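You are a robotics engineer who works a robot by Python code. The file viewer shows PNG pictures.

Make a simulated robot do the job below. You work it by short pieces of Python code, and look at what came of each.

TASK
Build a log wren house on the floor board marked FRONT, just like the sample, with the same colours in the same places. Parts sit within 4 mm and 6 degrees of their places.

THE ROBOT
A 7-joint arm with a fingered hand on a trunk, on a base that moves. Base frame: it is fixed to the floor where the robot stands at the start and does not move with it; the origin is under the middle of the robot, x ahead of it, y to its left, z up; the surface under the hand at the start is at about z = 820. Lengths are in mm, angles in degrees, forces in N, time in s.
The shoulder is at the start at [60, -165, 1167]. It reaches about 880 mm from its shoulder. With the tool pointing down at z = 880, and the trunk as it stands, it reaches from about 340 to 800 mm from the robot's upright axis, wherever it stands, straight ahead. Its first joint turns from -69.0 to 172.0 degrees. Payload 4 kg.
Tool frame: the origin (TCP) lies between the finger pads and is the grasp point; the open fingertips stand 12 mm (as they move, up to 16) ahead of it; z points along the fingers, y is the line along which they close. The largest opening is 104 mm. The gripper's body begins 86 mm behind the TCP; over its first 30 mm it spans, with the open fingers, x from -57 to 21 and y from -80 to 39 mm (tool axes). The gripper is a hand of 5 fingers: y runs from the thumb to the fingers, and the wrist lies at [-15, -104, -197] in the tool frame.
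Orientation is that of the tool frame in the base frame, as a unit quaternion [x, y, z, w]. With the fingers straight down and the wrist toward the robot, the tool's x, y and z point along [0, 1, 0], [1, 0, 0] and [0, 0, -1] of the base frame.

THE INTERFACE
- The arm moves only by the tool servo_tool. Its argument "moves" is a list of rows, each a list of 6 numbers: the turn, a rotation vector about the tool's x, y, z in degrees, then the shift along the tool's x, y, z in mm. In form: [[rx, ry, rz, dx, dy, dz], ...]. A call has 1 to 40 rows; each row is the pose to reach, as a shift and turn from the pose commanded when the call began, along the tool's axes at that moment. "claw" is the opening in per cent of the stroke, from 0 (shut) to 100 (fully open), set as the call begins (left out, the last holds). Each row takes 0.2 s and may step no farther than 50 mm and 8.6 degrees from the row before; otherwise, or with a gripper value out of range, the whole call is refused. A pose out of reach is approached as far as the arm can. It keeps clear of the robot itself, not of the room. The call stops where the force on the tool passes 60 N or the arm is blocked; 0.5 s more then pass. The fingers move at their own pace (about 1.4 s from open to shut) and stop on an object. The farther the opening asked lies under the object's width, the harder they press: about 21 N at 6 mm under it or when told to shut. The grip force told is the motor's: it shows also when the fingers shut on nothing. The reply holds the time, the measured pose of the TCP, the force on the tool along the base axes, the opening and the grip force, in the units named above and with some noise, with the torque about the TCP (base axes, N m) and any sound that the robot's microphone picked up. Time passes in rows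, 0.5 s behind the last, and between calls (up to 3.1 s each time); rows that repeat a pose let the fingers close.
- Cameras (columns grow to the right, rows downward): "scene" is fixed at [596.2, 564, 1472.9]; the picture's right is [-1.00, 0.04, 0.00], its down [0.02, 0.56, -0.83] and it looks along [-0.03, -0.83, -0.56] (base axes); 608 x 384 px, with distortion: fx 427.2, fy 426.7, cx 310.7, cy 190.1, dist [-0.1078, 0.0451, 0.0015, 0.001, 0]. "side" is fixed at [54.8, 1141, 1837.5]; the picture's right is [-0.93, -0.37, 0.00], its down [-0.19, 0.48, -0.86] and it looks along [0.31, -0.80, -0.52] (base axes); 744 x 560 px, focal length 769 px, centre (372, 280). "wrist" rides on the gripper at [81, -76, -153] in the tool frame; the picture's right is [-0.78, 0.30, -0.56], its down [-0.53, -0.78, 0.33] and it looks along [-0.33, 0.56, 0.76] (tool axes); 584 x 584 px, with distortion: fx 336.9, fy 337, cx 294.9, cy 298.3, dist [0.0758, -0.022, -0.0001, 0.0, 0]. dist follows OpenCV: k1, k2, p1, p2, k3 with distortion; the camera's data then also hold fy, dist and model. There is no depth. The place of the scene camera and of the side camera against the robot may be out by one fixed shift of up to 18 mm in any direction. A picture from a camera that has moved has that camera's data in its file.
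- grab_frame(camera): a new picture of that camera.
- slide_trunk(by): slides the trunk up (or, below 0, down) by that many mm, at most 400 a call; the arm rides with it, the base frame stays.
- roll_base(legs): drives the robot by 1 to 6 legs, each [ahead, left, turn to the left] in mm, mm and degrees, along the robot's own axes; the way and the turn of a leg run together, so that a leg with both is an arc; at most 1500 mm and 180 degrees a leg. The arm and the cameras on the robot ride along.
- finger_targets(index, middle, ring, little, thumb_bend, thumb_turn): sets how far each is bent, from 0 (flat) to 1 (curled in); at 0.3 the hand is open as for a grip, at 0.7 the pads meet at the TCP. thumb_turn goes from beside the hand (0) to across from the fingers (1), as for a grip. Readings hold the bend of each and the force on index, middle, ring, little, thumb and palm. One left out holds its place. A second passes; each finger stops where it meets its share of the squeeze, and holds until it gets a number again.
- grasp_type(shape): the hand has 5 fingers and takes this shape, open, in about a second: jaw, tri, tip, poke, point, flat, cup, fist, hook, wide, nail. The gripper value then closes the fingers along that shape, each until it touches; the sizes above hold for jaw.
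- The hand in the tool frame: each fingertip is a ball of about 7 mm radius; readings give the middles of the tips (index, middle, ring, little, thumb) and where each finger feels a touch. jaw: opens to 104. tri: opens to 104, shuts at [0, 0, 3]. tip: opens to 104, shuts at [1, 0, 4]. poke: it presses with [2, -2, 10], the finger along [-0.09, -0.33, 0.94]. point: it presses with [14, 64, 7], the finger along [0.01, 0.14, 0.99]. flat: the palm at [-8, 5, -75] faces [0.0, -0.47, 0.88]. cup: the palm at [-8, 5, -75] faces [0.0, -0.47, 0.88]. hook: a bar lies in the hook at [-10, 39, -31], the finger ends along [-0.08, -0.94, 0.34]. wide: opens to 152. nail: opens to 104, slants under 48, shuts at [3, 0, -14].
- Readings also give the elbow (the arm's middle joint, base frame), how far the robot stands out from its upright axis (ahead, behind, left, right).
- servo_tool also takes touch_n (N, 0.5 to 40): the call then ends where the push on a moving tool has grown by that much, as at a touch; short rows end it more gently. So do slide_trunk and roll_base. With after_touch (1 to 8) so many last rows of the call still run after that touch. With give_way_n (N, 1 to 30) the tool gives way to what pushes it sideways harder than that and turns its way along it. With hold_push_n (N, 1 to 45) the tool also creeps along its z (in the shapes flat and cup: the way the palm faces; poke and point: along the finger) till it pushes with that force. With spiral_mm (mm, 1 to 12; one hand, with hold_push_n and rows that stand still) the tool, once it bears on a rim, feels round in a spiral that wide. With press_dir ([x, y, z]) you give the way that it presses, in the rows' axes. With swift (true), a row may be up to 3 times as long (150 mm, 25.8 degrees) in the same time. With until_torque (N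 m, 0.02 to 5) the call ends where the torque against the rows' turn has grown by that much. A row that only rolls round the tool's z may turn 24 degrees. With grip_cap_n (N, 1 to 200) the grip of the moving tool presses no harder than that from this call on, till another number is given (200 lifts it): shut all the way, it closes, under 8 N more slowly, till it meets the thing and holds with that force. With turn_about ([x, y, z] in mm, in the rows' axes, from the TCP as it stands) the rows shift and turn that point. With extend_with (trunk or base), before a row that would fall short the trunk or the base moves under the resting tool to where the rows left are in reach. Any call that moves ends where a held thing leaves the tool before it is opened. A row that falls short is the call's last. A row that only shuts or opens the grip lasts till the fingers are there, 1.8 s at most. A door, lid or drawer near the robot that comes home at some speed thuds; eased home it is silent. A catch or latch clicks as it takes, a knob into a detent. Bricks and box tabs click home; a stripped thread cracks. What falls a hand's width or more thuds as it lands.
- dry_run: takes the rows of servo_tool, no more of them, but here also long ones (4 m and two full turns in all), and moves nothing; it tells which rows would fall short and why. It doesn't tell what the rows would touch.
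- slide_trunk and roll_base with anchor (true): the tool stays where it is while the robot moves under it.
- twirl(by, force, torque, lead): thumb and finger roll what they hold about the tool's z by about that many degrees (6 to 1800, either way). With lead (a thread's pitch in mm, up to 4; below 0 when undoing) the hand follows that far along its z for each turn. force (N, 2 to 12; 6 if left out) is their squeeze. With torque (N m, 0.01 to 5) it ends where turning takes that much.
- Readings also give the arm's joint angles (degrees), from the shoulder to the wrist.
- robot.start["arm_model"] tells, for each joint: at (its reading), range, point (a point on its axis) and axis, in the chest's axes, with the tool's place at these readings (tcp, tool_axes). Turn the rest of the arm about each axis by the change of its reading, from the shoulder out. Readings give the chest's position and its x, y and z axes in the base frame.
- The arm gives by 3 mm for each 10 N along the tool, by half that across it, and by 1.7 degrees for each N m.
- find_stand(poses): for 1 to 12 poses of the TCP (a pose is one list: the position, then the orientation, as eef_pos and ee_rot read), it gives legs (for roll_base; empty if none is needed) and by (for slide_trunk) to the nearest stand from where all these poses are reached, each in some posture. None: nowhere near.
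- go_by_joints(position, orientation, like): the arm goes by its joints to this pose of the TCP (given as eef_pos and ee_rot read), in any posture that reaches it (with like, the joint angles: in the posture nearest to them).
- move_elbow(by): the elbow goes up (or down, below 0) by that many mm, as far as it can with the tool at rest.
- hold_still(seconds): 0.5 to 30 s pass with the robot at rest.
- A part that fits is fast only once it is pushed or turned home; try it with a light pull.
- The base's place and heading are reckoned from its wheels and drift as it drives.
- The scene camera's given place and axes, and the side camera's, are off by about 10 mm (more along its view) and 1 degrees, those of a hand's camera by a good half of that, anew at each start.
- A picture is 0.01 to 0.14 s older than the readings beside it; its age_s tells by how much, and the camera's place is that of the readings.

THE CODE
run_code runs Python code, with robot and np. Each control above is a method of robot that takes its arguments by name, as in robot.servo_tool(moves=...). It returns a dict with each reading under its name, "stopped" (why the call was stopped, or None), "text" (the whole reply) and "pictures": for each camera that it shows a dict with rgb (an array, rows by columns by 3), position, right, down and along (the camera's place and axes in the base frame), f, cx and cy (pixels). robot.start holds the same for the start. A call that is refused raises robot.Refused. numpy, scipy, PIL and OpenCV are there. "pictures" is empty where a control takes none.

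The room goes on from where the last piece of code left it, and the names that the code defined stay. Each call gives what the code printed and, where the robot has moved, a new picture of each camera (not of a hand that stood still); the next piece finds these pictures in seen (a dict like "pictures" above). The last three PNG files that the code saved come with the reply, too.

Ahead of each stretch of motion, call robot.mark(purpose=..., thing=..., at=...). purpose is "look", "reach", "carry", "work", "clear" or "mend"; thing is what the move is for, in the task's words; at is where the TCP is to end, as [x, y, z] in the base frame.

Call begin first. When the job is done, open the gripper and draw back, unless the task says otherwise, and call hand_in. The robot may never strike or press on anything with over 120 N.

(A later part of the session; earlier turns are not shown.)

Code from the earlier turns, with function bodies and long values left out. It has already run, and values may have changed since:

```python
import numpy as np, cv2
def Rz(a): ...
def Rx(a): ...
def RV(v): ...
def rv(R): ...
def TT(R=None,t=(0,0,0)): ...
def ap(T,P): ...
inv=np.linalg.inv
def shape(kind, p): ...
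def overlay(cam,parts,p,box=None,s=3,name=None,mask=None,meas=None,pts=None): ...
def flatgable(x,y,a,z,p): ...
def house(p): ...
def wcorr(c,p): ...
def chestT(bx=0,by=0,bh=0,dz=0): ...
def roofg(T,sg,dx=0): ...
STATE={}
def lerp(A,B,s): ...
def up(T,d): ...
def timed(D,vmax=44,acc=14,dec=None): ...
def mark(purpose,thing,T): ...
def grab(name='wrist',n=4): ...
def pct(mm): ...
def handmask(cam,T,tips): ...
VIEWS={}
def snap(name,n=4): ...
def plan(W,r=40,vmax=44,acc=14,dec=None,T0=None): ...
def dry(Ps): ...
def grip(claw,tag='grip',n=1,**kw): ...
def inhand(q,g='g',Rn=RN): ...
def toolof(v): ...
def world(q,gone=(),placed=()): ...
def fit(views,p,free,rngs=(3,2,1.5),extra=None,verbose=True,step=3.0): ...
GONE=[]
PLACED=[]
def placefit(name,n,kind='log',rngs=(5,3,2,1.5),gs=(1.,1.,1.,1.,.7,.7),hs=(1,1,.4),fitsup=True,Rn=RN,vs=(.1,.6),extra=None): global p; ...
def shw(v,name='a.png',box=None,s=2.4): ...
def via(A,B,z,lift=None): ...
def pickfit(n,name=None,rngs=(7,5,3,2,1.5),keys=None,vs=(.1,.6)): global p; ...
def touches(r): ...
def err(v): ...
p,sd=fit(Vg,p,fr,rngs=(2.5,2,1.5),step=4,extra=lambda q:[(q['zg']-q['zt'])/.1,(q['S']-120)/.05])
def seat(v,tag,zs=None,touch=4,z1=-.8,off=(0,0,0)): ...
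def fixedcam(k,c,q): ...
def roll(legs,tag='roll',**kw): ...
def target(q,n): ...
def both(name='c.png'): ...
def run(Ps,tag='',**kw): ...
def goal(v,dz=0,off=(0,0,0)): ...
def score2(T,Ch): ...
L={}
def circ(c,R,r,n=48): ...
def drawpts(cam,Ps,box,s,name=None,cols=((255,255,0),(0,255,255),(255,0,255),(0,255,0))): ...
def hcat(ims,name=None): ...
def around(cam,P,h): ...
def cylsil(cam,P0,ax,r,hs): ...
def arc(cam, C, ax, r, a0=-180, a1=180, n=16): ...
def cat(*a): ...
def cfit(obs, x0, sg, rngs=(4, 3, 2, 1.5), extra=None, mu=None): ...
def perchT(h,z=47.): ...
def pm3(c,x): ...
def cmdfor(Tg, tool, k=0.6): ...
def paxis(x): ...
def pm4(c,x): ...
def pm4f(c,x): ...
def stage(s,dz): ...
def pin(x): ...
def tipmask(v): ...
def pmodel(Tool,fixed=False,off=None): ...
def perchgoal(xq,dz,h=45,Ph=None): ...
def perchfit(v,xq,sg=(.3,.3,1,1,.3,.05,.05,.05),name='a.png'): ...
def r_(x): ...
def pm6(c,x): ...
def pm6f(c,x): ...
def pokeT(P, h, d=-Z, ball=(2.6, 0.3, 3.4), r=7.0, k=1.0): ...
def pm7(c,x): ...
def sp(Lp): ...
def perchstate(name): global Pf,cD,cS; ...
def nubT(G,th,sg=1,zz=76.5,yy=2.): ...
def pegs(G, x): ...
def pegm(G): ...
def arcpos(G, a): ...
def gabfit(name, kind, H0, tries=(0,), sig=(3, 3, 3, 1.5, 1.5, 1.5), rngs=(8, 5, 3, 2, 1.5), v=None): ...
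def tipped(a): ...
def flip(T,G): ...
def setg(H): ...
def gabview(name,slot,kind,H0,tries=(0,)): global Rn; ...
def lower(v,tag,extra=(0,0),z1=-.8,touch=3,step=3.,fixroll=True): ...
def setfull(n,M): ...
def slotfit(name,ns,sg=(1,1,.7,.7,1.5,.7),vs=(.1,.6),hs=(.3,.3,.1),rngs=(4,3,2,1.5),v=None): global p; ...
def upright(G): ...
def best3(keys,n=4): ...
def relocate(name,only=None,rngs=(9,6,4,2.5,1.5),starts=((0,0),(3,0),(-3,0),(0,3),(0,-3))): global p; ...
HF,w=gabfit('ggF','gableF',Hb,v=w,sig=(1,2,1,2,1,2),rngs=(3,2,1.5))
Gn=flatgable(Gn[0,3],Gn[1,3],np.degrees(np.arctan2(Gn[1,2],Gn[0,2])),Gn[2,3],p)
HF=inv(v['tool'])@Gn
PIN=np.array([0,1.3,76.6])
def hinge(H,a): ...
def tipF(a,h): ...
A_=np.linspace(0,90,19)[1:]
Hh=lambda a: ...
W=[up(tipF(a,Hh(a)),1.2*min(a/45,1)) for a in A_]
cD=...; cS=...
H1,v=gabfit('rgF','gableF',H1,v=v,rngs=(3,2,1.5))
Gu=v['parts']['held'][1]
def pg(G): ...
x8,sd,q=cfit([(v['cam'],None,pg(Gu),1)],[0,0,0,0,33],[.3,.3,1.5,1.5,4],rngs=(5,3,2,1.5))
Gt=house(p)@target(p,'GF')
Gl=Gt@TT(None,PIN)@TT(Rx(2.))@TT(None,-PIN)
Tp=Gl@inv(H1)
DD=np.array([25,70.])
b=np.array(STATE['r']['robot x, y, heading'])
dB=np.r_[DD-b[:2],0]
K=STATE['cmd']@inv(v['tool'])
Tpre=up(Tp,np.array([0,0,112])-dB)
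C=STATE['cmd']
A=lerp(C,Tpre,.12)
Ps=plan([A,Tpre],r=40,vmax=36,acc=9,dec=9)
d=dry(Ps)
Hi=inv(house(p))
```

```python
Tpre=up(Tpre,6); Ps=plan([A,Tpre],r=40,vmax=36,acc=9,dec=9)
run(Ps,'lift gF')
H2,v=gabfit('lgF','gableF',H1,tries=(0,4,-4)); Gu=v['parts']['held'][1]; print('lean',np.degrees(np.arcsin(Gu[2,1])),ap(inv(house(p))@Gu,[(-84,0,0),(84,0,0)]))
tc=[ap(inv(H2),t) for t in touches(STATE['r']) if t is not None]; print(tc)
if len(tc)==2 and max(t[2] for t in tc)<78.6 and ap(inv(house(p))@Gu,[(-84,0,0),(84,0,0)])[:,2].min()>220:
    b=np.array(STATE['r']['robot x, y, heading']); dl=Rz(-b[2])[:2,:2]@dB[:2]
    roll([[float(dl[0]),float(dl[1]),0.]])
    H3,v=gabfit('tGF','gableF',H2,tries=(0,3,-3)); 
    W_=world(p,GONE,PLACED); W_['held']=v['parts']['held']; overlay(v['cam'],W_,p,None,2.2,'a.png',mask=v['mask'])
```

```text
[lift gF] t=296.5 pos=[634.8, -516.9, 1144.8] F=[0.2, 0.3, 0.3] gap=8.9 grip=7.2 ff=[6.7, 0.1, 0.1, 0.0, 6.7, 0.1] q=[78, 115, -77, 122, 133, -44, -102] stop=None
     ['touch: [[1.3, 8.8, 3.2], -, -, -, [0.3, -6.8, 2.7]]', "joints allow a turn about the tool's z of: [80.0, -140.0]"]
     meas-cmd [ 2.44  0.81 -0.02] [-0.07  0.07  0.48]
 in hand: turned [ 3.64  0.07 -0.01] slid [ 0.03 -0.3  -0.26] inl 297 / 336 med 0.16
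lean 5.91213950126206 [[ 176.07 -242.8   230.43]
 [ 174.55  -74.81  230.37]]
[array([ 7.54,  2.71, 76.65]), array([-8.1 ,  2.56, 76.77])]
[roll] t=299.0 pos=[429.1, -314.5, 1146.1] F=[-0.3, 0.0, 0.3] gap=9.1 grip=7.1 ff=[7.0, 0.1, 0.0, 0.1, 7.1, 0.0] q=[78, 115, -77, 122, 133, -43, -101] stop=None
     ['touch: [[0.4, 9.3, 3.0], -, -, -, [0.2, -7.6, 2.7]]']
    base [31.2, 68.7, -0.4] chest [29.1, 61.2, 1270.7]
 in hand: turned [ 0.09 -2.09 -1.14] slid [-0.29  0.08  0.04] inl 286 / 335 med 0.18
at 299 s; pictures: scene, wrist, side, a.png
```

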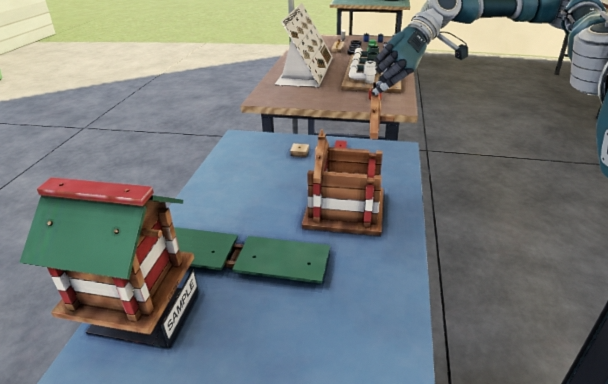

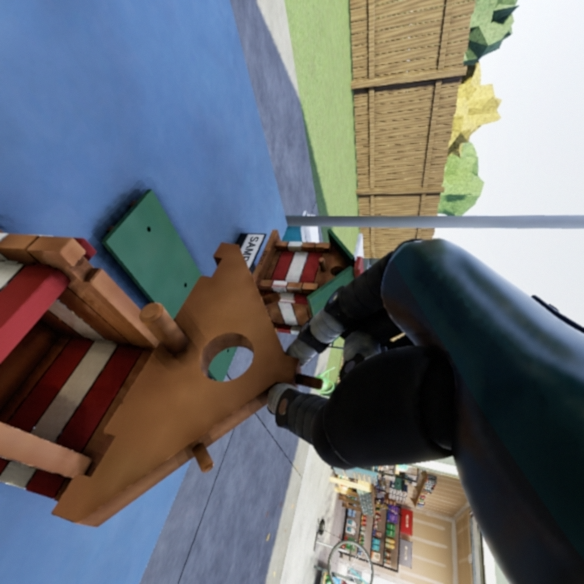

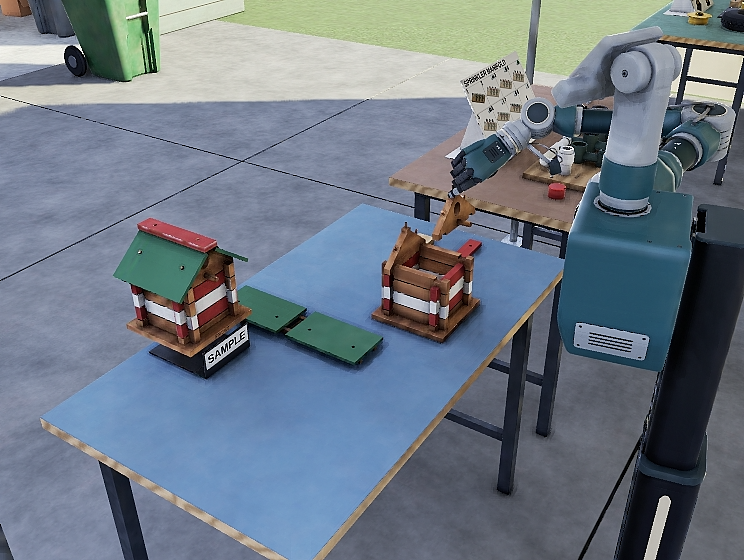

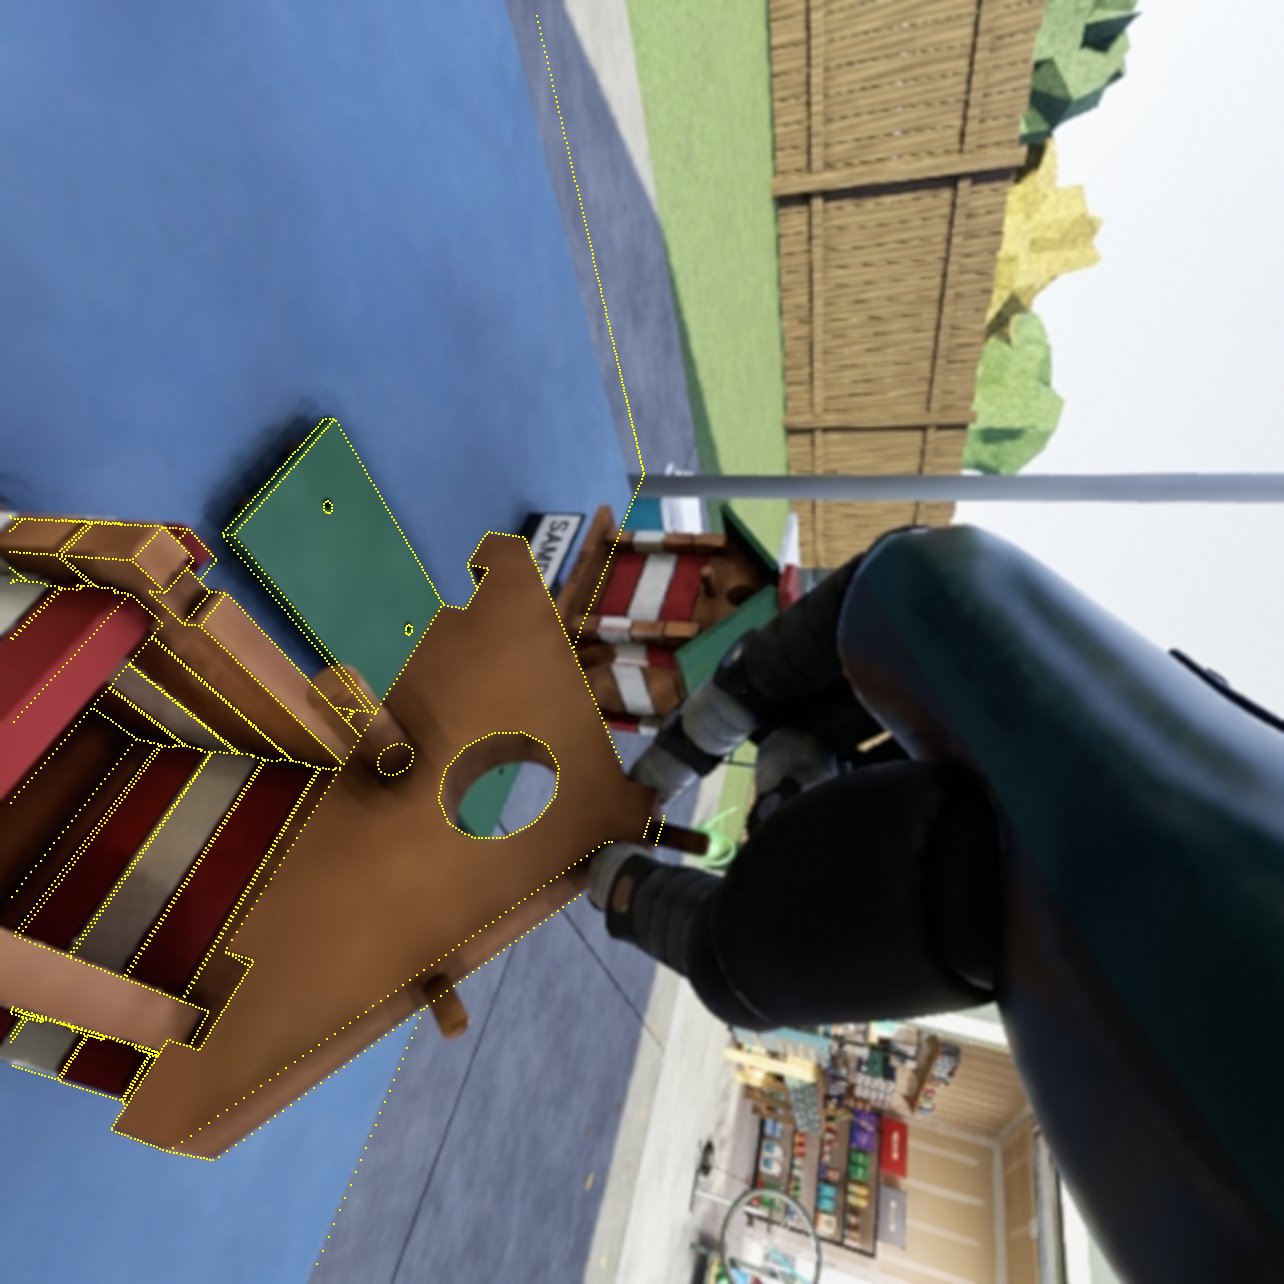

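```python
def heldmask(v,kind,T,extra=(),r=5):
    c=v['cam']; m=np.zeros((584,584),np.uint8); pr,t,_,_=shape(kind,p)
    P=np.array([(x,y,z) for x,z in pr for y in(-t/2,t/2)]); cv2.fillPoly(m,[cv2.convexHull(c.proj(ap(T,P)).round().astype(np.int32))],1)
    for Q in extra: cv2.fillPoly(m,[cv2.convexHull(c.proj(Q).round().astype(np.int32))],1)
    return cv2.dilate(m,cv2.getStructuringElement(cv2.MORPH_ELLIPSE,(2*r+1,2*r+1)))>0
def perchpts(G): return np.concatenate([circ(ap(G,(0,7.9+l,12.3)),G[:3,[0,2,1]],6.5,12) for l in(0,35)])
def perchmask(v,G):
    m=np.zeros((584,584),np.uint8); cv2.fillPoly(m,[cv2.convexHull(v['cam'].proj(perchpts(G)).round().astype(np.int32))],1); return cv2.dilate(m,np.ones((5,5),np.uint8))>0
Gu=v['parts']['held'][1]; m0=v['mask'].copy(); pmk=perchmask(v,Gu); v['mask']=m0|heldmask(v,'gableF',Gu,[perchpts(Gu)])
v=relocate('tGF'); v['mask']=m0|pmk
Rn=setg(H3); v=placefit('tGF','GF','gableF',rngs=(4,3,2,1.5),hs=(.5,.5,.15),Rn=Rn,gs=(.7,.5,.5,.7,.7,.7)); v['H']=inhand(p,'g',Rn)
G=goal(v,19); Ps=plan([up(G,35),G],r=20,acc=9,dec=7); d=dry(Ps); print(len(Ps),d[:40])
def gabview(name,slot,kind,H0,tries=(0,)):
    global Rn
    v=snap(name)
    if kind=='gableF': v['cam']=wcorr(v['c'],p); v['mask']=v['mask']|perchmask(v,toolof(v)@H0)
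    H,v=gabfit(name,kind,H0,tries=tries,rngs=(5,3,2,1.5),v=v); Rn=setg(H)
    v=placefit(name,slot,kind,rngs=(4,3,2,1.5),hs=(.4,.4,.12),Rn=Rn,gs=(.7,.5,.5,.7,.7,.7)); v['H']=inhand(p,'g',Rn); return v
if d.startswith('every row') and v['hin']>.55:
    run(Ps,'hover GF'); v=gabview('hGF','GF','gableF',v['H'],(0,3,-3)); shw(v,'a.png',(0,100,400,584),2.6)
```

```text
drift [-0.1   0.06  0.1   2.61 -0.79  0.31] inl 363 / 468 med 0.33
 fit tGF: med 0.24 n 1024 house-inl 0.71; g [-0.04 -0.03 -0.   56.1  -0.92 56.06] house [ 486.33 -324.76  -11.29] view [-0.1   0.06  0.   -0.19 -0.2   0.26]
   part - target (house frame): pos [ -1.79   1.41 118.05] rot [ 1.78  5.68 -1.01]
7 every row is in reach
fingertips at the 
[hover GF] t=300.9 pos=[423.5, -311.5, 1045.8] F=[-0.6, -0.8, 0.2] gap=9.3 grip=7.4 ff=[6.8, 0.0, 0.0, 0.0, 6.8, 0.1] q=[83, 115, -102, 123, 136, -28, -124] stop=None
     ['touch: [[-0.3, 8.4, 3.8], -, -, -, [0.1, -7.5, 3.4]]', "joints allow a turn about the tool's z of: [90.0, -160.0]"]
     meas-cmd [ 2.01  1.25 -1.3 ] [-0.03  0.23  0.4 ]
 in hand: turned [-0.39  2.44  0.78] slid [ 2.9   0.41 -2.54] inl 105 / 160 med 0.47
 fit hGF: med 0.33 n 1024 house-inl 0.72; g [ 0.09 -0.13 -0.02 57.91 -1.22 57.9 ] house [ 486.36 -324.63  -11.42] view [-0.08  0.01  0.07 -0.38 -0.38  0.81]
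   part - target (house frame): pos [-0.28  0.04 16.8 ] rot [-2.37 -0.37  0.64]
at 301 s; pictures: scene, wrist, side, a.png
```

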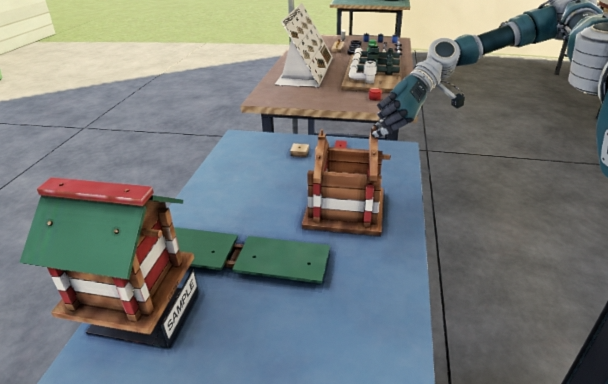

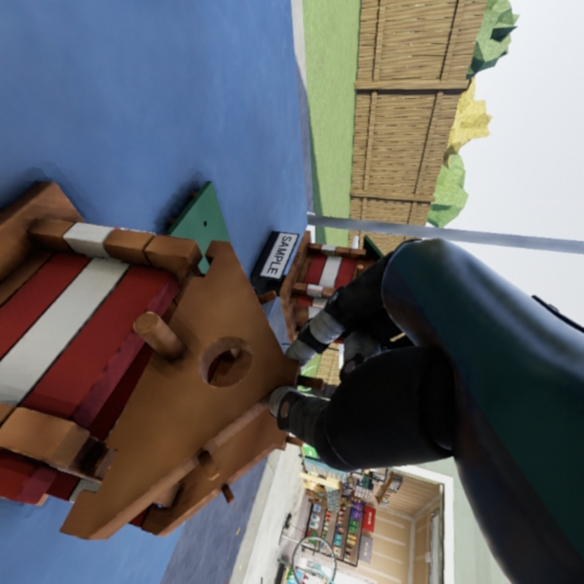

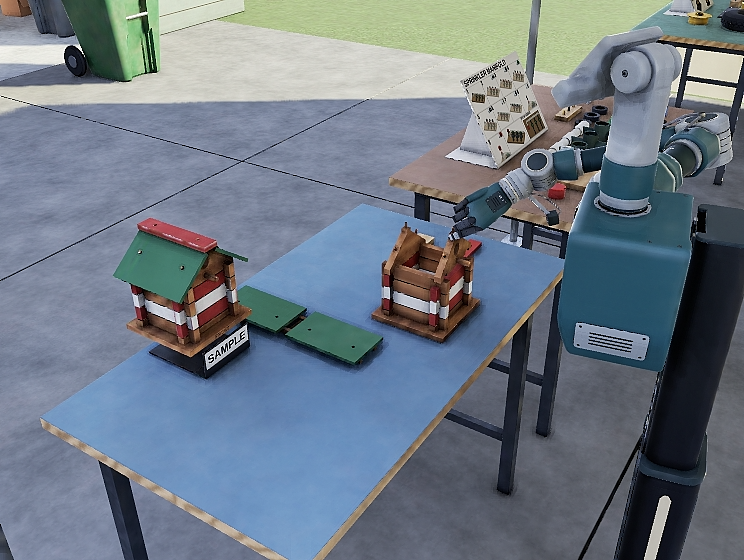

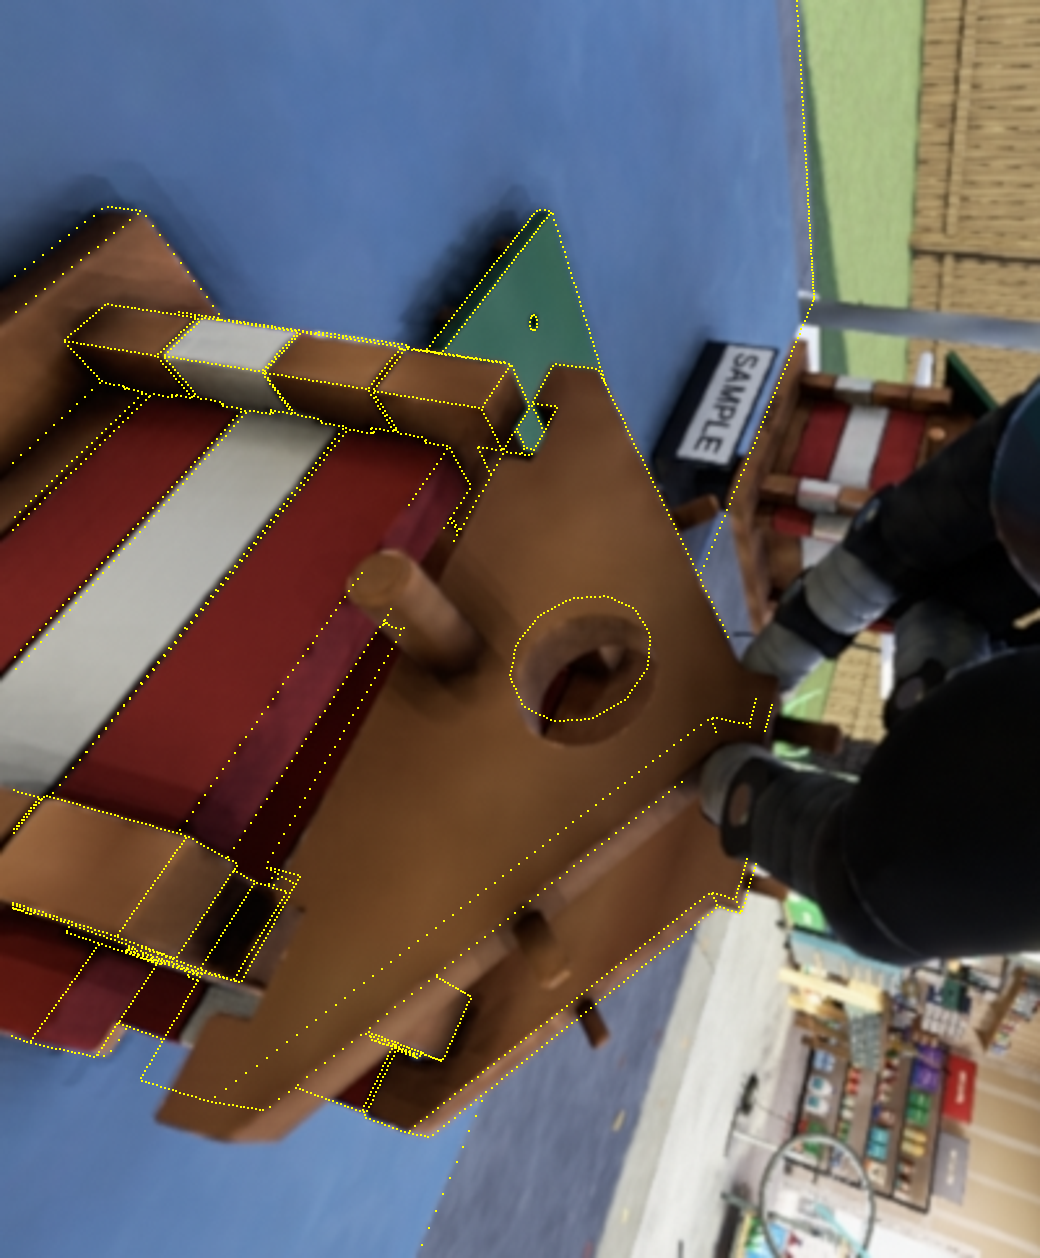

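```python
def gabfit2(v,kind,H0,starts,sig=(3,3,3,.6,.6,.6),rngs=(7,4,2.5,1.5)):
    c=wcorr(v['c'],p); Tl=toolof(v); best=None
    for a in starts:
        H1=H0@TT(None,PIN)@TT(RV(a))@TT(None,-PIN); Hq=lambda q:H1@TT(None,PIN)@TT(RV([q['u0'],q['u1'],q['u2']]),(q['u3'],q['u4'],q['u5']))@TT(None,-PIN)
        q,sd=fit([dict(cam=lambda q:c,parts=lambda q:{'held':(kind,Tl@Hq(q))},mask=v['mask'])],dict(p,**{f'u{j}':0. for j in range(6)}),{f'u{j}':(0,sig[j]) for j in range(6)},rngs=rngs,verbose=False,step=3)
        if best is None or sd['inl']>best[1]['inl']: best=(Hq(q),sd)
        if sd['inl']>235 and sd['inl']>.8*sd['n']: break
    H,sd=best; D=TT(None,-PIN)@inv(H0)@H@TT(None,PIN); print(' in hand: turned',rv(D[:3,:3]),'slid',D[:3,3],'inl',sd['inl'],'/',sd['n'],'med',round(sd['med'],2))
    return H,sd
STARTS=[(0,0,0)]+[(a,b,c) for b in(0,3,-3,6,-6) for a in(0,3,-3) for c in(0,)][1:]+[(0,b,c) for b in(0,3,-3,6) for c in(3,-3)]
def gabview(name,slot,kind,H0,v=None):
    global Rn
    v=v or snap(name); v['cam']=wcorr(v['c'],p); m0=handmask(v['cam'],v['T'],v['tips']); v['mask']=m0
    H,sd=gabfit2(v,kind,H0,STARTS)
    if kind=='gableF': v['mask']=m0|perchmask(v,toolof(v)@H)
    Rn=setg(H); v=placefit(name,slot,kind,rngs=(3,2,1.5),hs=(.4,.4,.12),Rn=Rn,gs=(.7,.5,.5,.6,.6,.6)); v['H']=inhand(p,'g',Rn)
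    print('   touch',[ap(inv(v['H']),t) for t in touches(STATE['r']) if t is not None]); return v
v=gabview('hGF','GF','gableF',H3,v=VIEWS['hGF']); shw(v,'a.png',(0,100,400,584),2.6); both()
```

```text
in hand: turned [0.93 2.83 3.38] slid [-0.51 -0.25  0.57] inl 255 / 333 med 0.29
 fit hGF: med 0.28 n 1211 house-inl 0.73; g [-0.09  0.1  -0.02 56.13 -5.15 54.92] house [ 486.38 -324.56  -11.51] view [-0.07  0.02  0.06 -0.44 -0.33  0.88]
   part - target (house frame): pos [-1.34 -4.1  20.06] rot [-2.65  1.19  3.39]
   touch [array([ 7.98,  1.2 , 76.92]), array([-7.83,  2.54, 75.71])]
at 301 s; pictures: a.png, c.png
```

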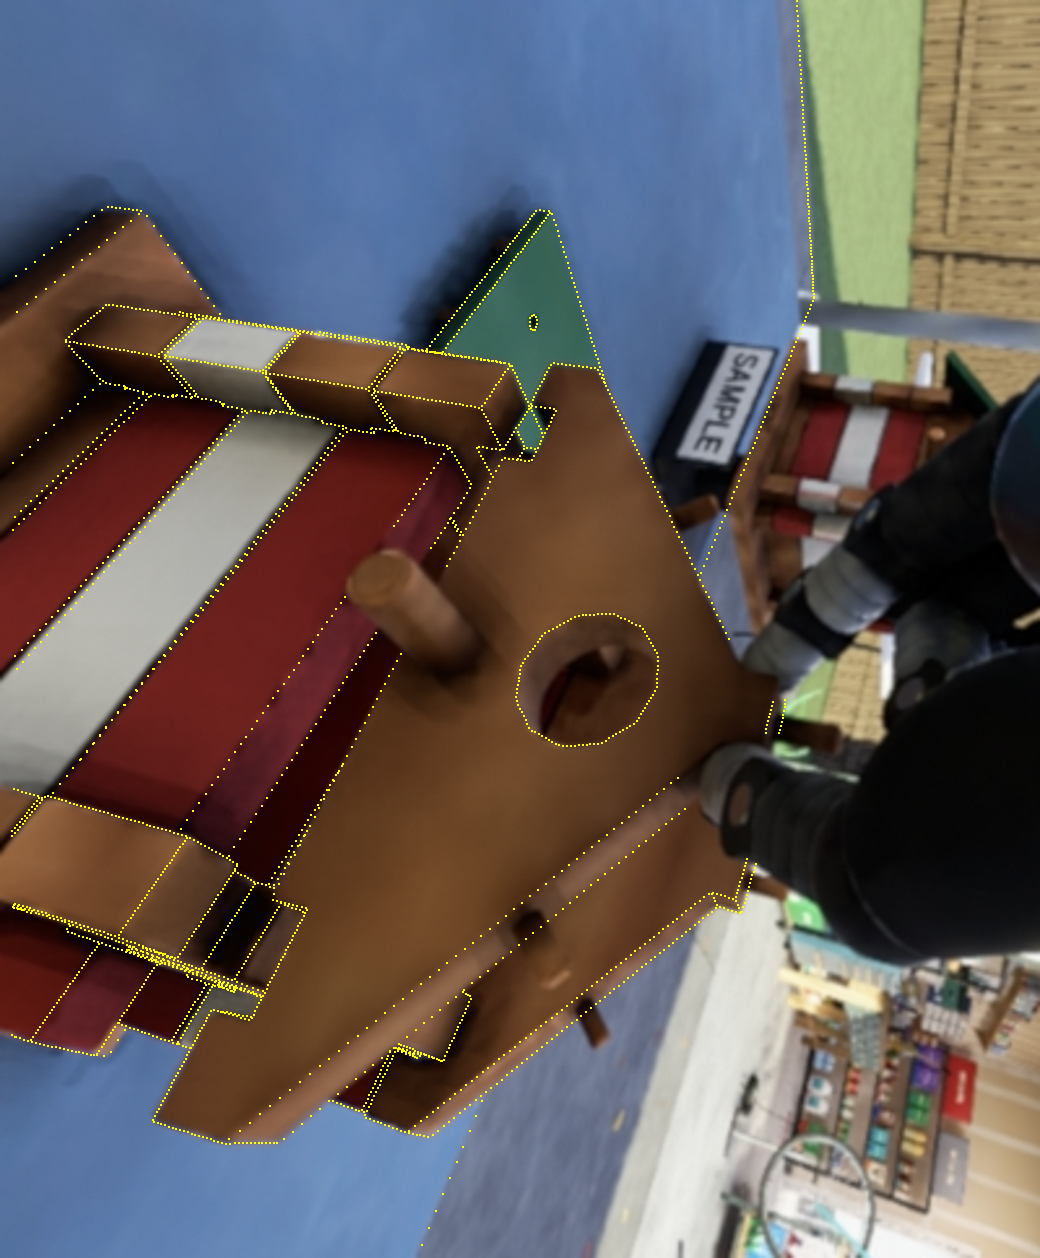

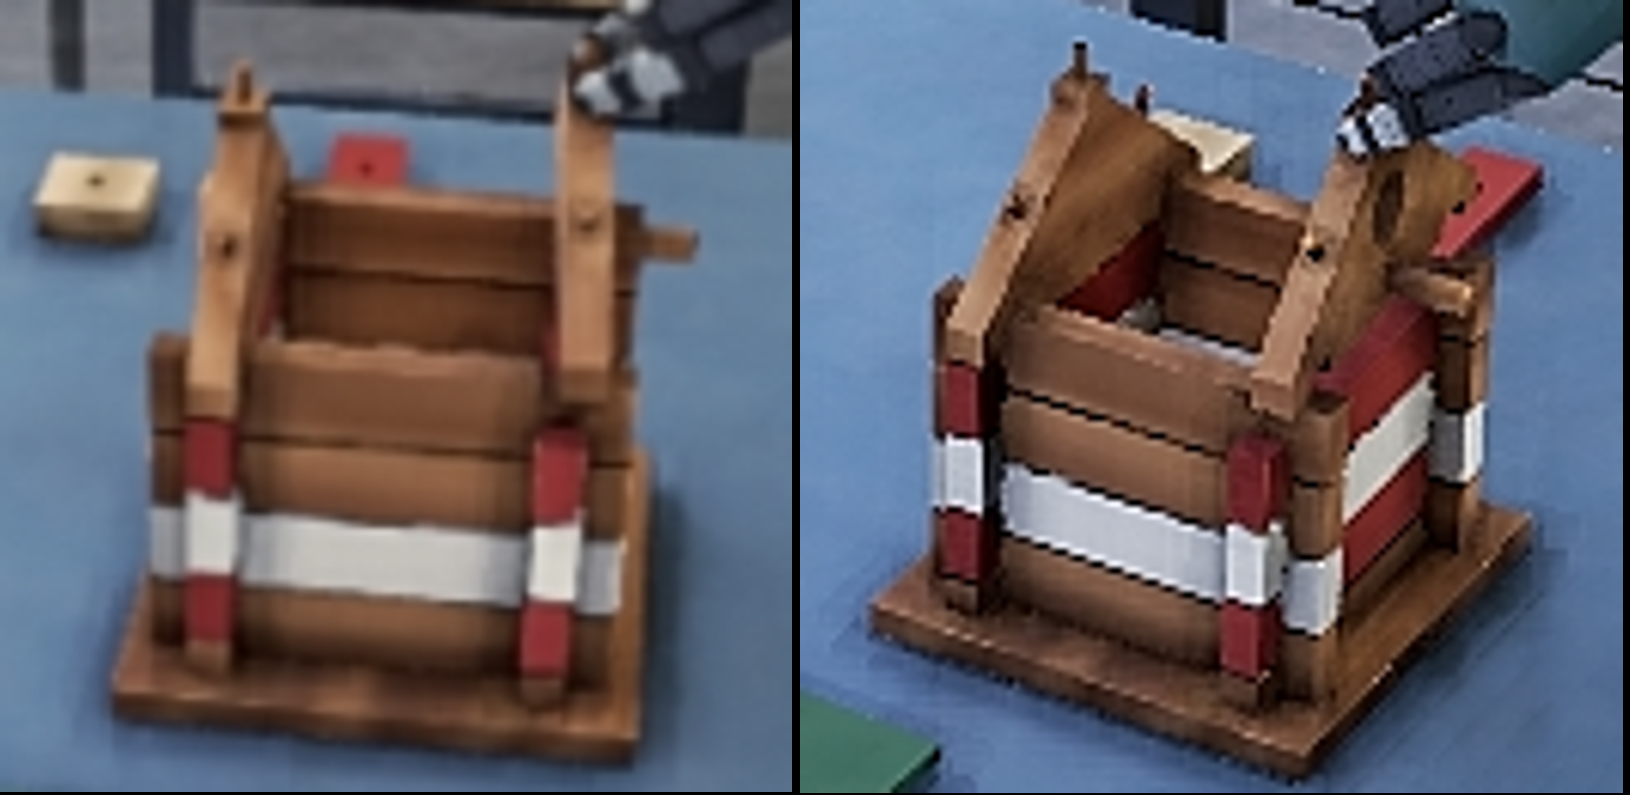

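```python
run(plan([goal(v,17.5)],acc=7),'align GF')
v=gabview('aGF','GF','gableF',v['H']); shw(v,'a.png',(0,100,400,584),2.6)
```

```text
[align GF] t=302.3 pos=[423.3, -310.4, 1043.5] F=[0.5, -0.1, -0.1] gap=9.7 grip=6.9 ff=[6.9, 0.0, 0.0, 0.1, 6.8, 0.1] q=[85, 116, -105, 124, 138, -24, -126] stop=None
     ['touch: [[-0.3, 8.1, 3.8], -, -, -, [-0.2, -8.2, 3.3]]', "joints allow a turn about the tool's z of: [80.0, -170.0]"]
     meas-cmd [ 2.01  1.39 -1.02] [-0.32  0.2   0.72]
 in hand: turned [ 0.75 -1.47 -0.92] slid [-0.09  0.04 -0.31] inl 265 / 325 med 0.22
 fit aGF: med 0.27 n 1182 house-inl 0.71; g [ 0.02 -0.01  0.01 57.18 -3.38 54.4 ] house [ 486.36 -324.31  -11.58] view [-0.08  0.08 -0.01 -0.39 -0.77  0.79]
   part - target (house frame): pos [-0.98  1.76 17.26] rot [ 1.22  0.65 -0.63]
   touch [array([ 7.78,  1.34, 77.03]), array([-8.49,  2.31, 76.48])]
at 303 s; pictures: scene, wrist, side, a.png
```

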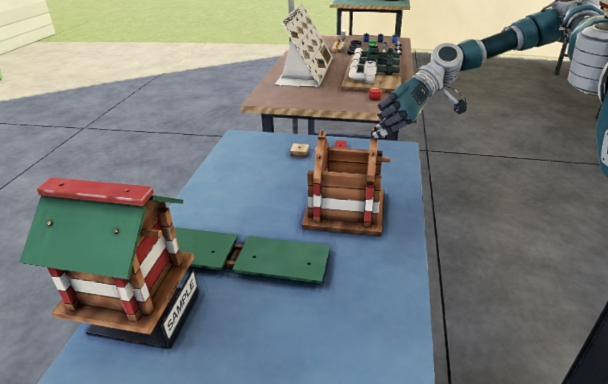

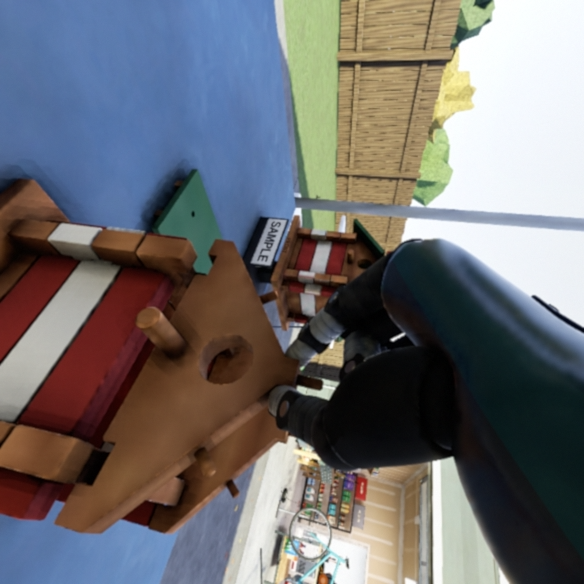

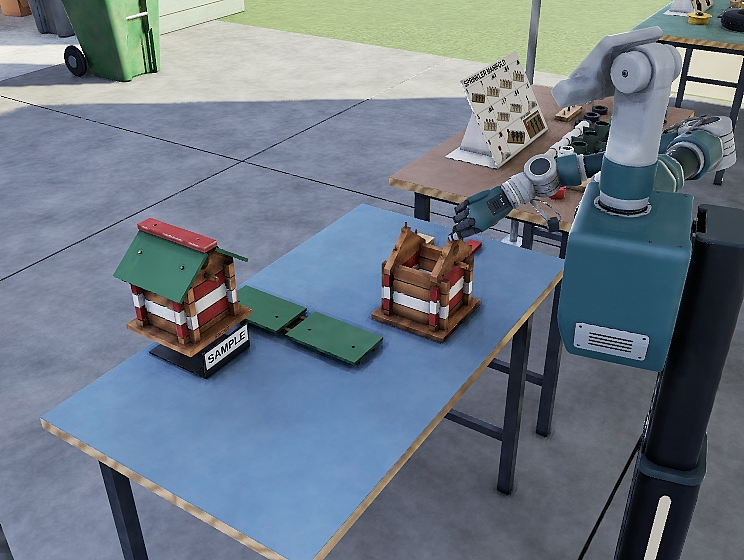

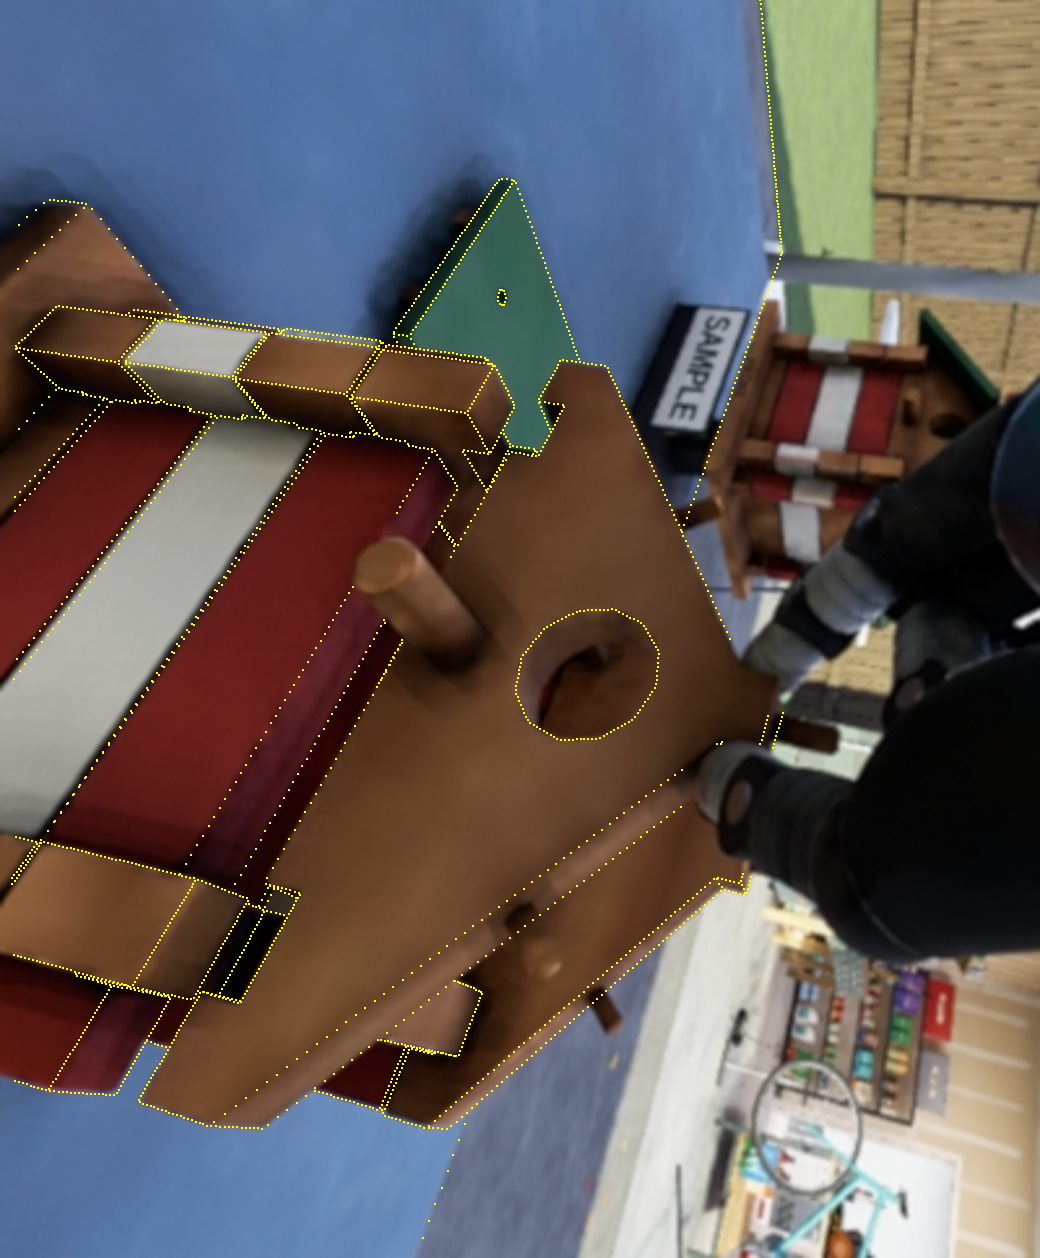

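```python
lower(v,'seat GF',extra=(.1,0),touch=2.5)
v=gabview('sGF','GF','gableF',v['H']); shw(v,'a.png',(0,100,400,584),2.6); both()
```

```text
[seat GF] t=304.6 pos=[423.7, -311.8, 1025.0] F=[0.1, -0.1, 0.6] gap=9.7 grip=7.0 ff=[7.2, 0.1, 0.0, 0.0, 7.0, 0.1] q=[87, 115, -110, 123, 138, -23, -130] stop=None
     ['touch: [[-0.1, 7.3, 4.2], -, -, -, [-0.3, -8.9, 3.2]]', "joints allow a turn about the tool's z of: [70.0, -170.0]"]
     meas-cmd [ 1.27  0.26 -1.48] [ 0.06 -0.02  0.49]
 in hand: turned [-0.46  0.39  0.1 ] slid [ 0.14 -0.06  0.22] inl 252 / 312 med 0.2
 fit sGF: med 0.28 n 1104 house-inl 0.69; g [ 0.07  0.01  0.05 56.5  -3.72 54.79] house [ 486.36 -323.99  -11.68] view [-0.03  0.   -0.   -0.4  -0.9   1.17]
   part - target (house frame): pos [ 0.77 -0.49 -0.39] rot [-0.09  0.02 -0.01]
   touch [array([ 6.85,  1.32, 76.39]), array([-9.34,  2.47, 76.29])]
at 305 s; pictures: scene, wrist, side, a.png, c.png
```

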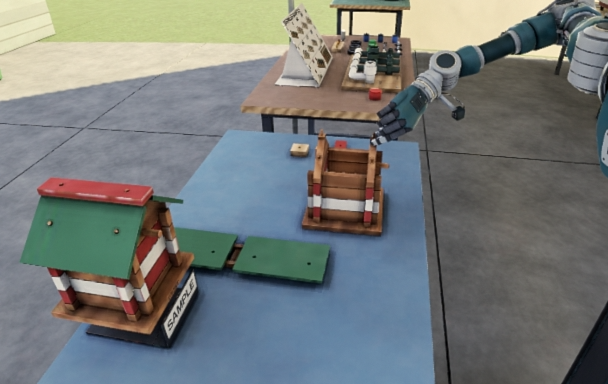

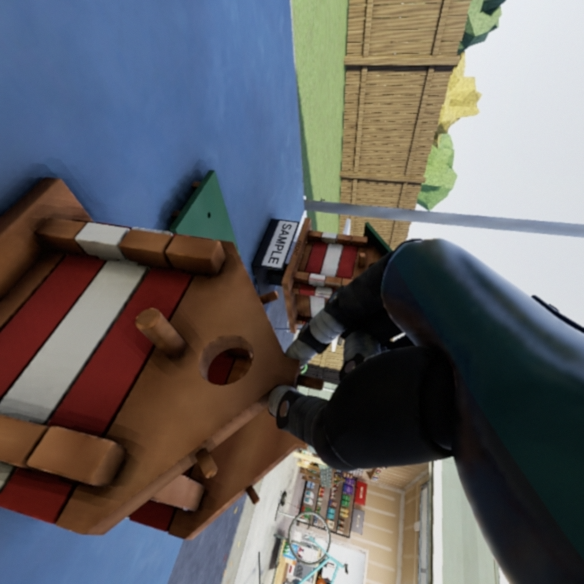

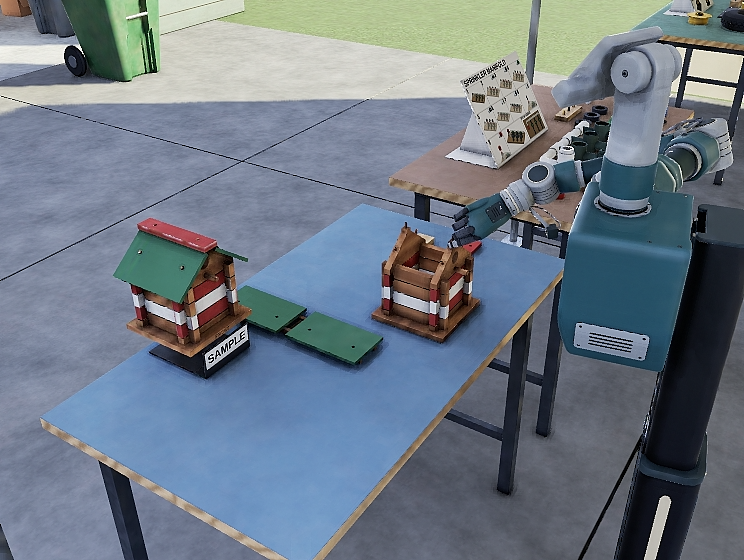

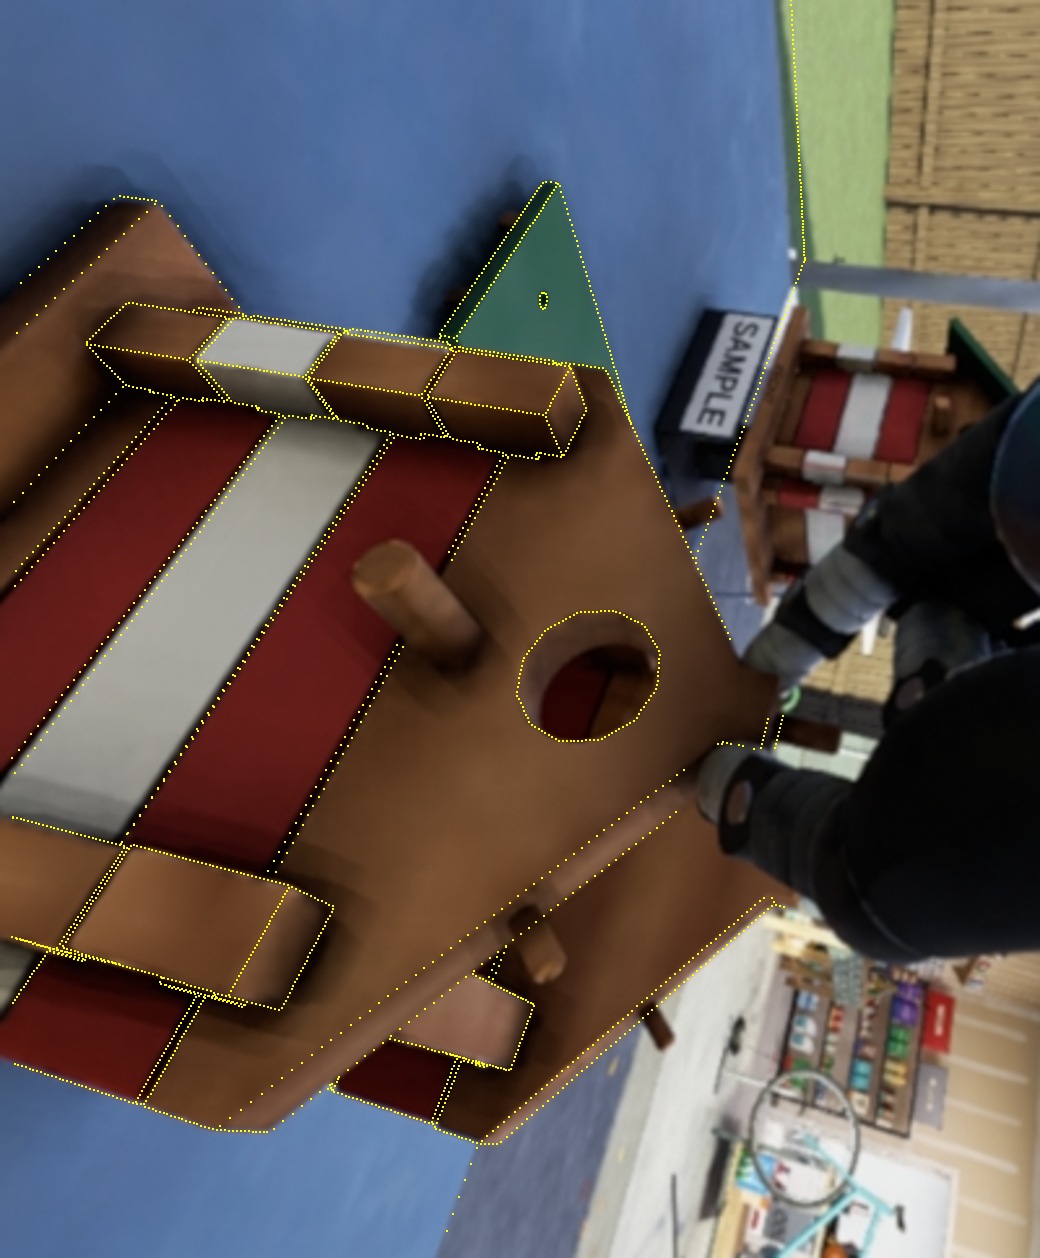

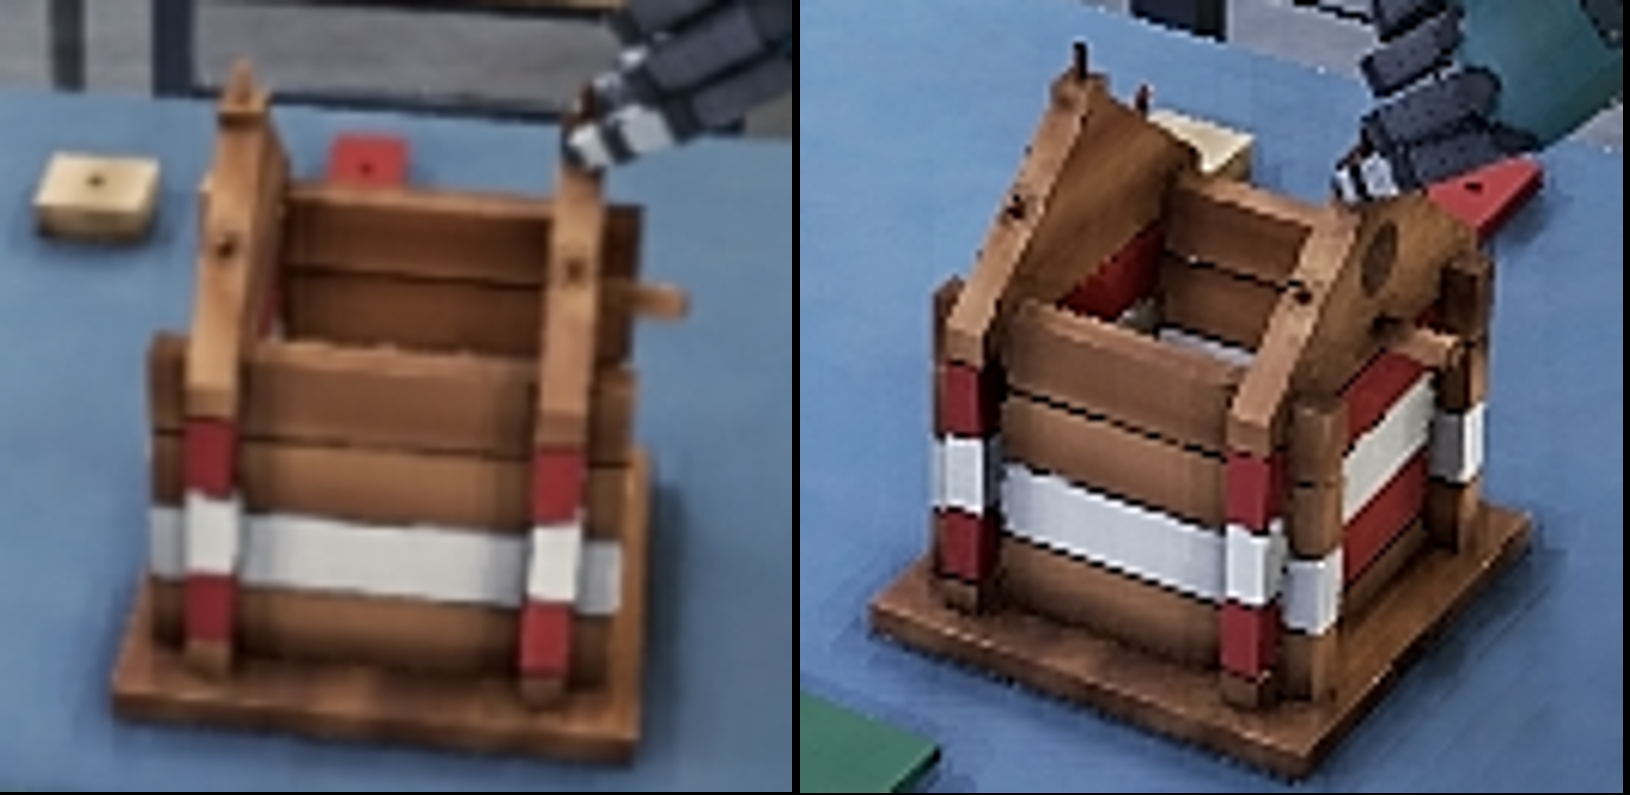

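```python
import inspect
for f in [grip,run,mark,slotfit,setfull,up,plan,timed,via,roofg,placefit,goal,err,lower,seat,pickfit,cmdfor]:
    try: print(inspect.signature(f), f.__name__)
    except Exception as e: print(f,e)
mark('clear','front gable',up(STATE['cmd'],40))
grip(pct(36),'open',2)
setfull('GF',v['M']); PLACED.append('GF')
v=slotfit('oGF',['GF','GB'])
print(PLACED,GONE)
print(STATE['T'].round(2))
```

```text
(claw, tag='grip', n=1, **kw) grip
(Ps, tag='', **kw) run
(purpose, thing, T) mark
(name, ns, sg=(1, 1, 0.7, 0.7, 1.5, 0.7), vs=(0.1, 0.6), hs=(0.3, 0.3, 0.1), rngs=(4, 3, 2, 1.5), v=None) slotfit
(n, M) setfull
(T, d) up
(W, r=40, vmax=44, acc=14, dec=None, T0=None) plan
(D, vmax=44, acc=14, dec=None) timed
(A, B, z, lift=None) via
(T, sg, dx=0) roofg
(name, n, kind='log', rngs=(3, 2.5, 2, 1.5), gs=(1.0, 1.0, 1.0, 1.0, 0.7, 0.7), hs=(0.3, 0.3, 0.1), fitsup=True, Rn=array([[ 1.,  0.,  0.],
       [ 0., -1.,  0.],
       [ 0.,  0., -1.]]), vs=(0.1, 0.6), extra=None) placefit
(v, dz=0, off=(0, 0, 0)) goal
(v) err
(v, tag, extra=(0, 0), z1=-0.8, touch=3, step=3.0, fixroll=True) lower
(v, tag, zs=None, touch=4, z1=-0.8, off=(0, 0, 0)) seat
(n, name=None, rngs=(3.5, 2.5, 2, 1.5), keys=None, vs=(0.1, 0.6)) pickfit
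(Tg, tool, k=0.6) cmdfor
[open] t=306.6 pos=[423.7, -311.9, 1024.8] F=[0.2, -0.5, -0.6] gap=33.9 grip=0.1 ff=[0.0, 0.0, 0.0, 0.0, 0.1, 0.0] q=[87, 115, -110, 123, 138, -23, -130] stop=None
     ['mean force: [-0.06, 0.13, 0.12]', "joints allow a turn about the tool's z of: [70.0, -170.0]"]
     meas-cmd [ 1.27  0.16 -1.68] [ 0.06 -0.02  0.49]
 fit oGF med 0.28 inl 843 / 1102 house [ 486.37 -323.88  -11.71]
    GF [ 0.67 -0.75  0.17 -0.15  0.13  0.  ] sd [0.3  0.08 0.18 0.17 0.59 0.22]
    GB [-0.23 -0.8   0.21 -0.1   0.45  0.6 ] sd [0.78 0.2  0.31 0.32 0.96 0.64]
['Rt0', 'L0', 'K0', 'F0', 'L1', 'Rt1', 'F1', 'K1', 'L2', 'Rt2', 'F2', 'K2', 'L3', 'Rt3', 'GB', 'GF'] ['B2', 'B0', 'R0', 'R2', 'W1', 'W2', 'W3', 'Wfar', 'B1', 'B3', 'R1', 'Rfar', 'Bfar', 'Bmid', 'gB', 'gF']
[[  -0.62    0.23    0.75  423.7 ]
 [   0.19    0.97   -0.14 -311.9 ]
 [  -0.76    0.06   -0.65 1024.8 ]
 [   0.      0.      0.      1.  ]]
at 307 s; pictures: scene, wrist, side
```

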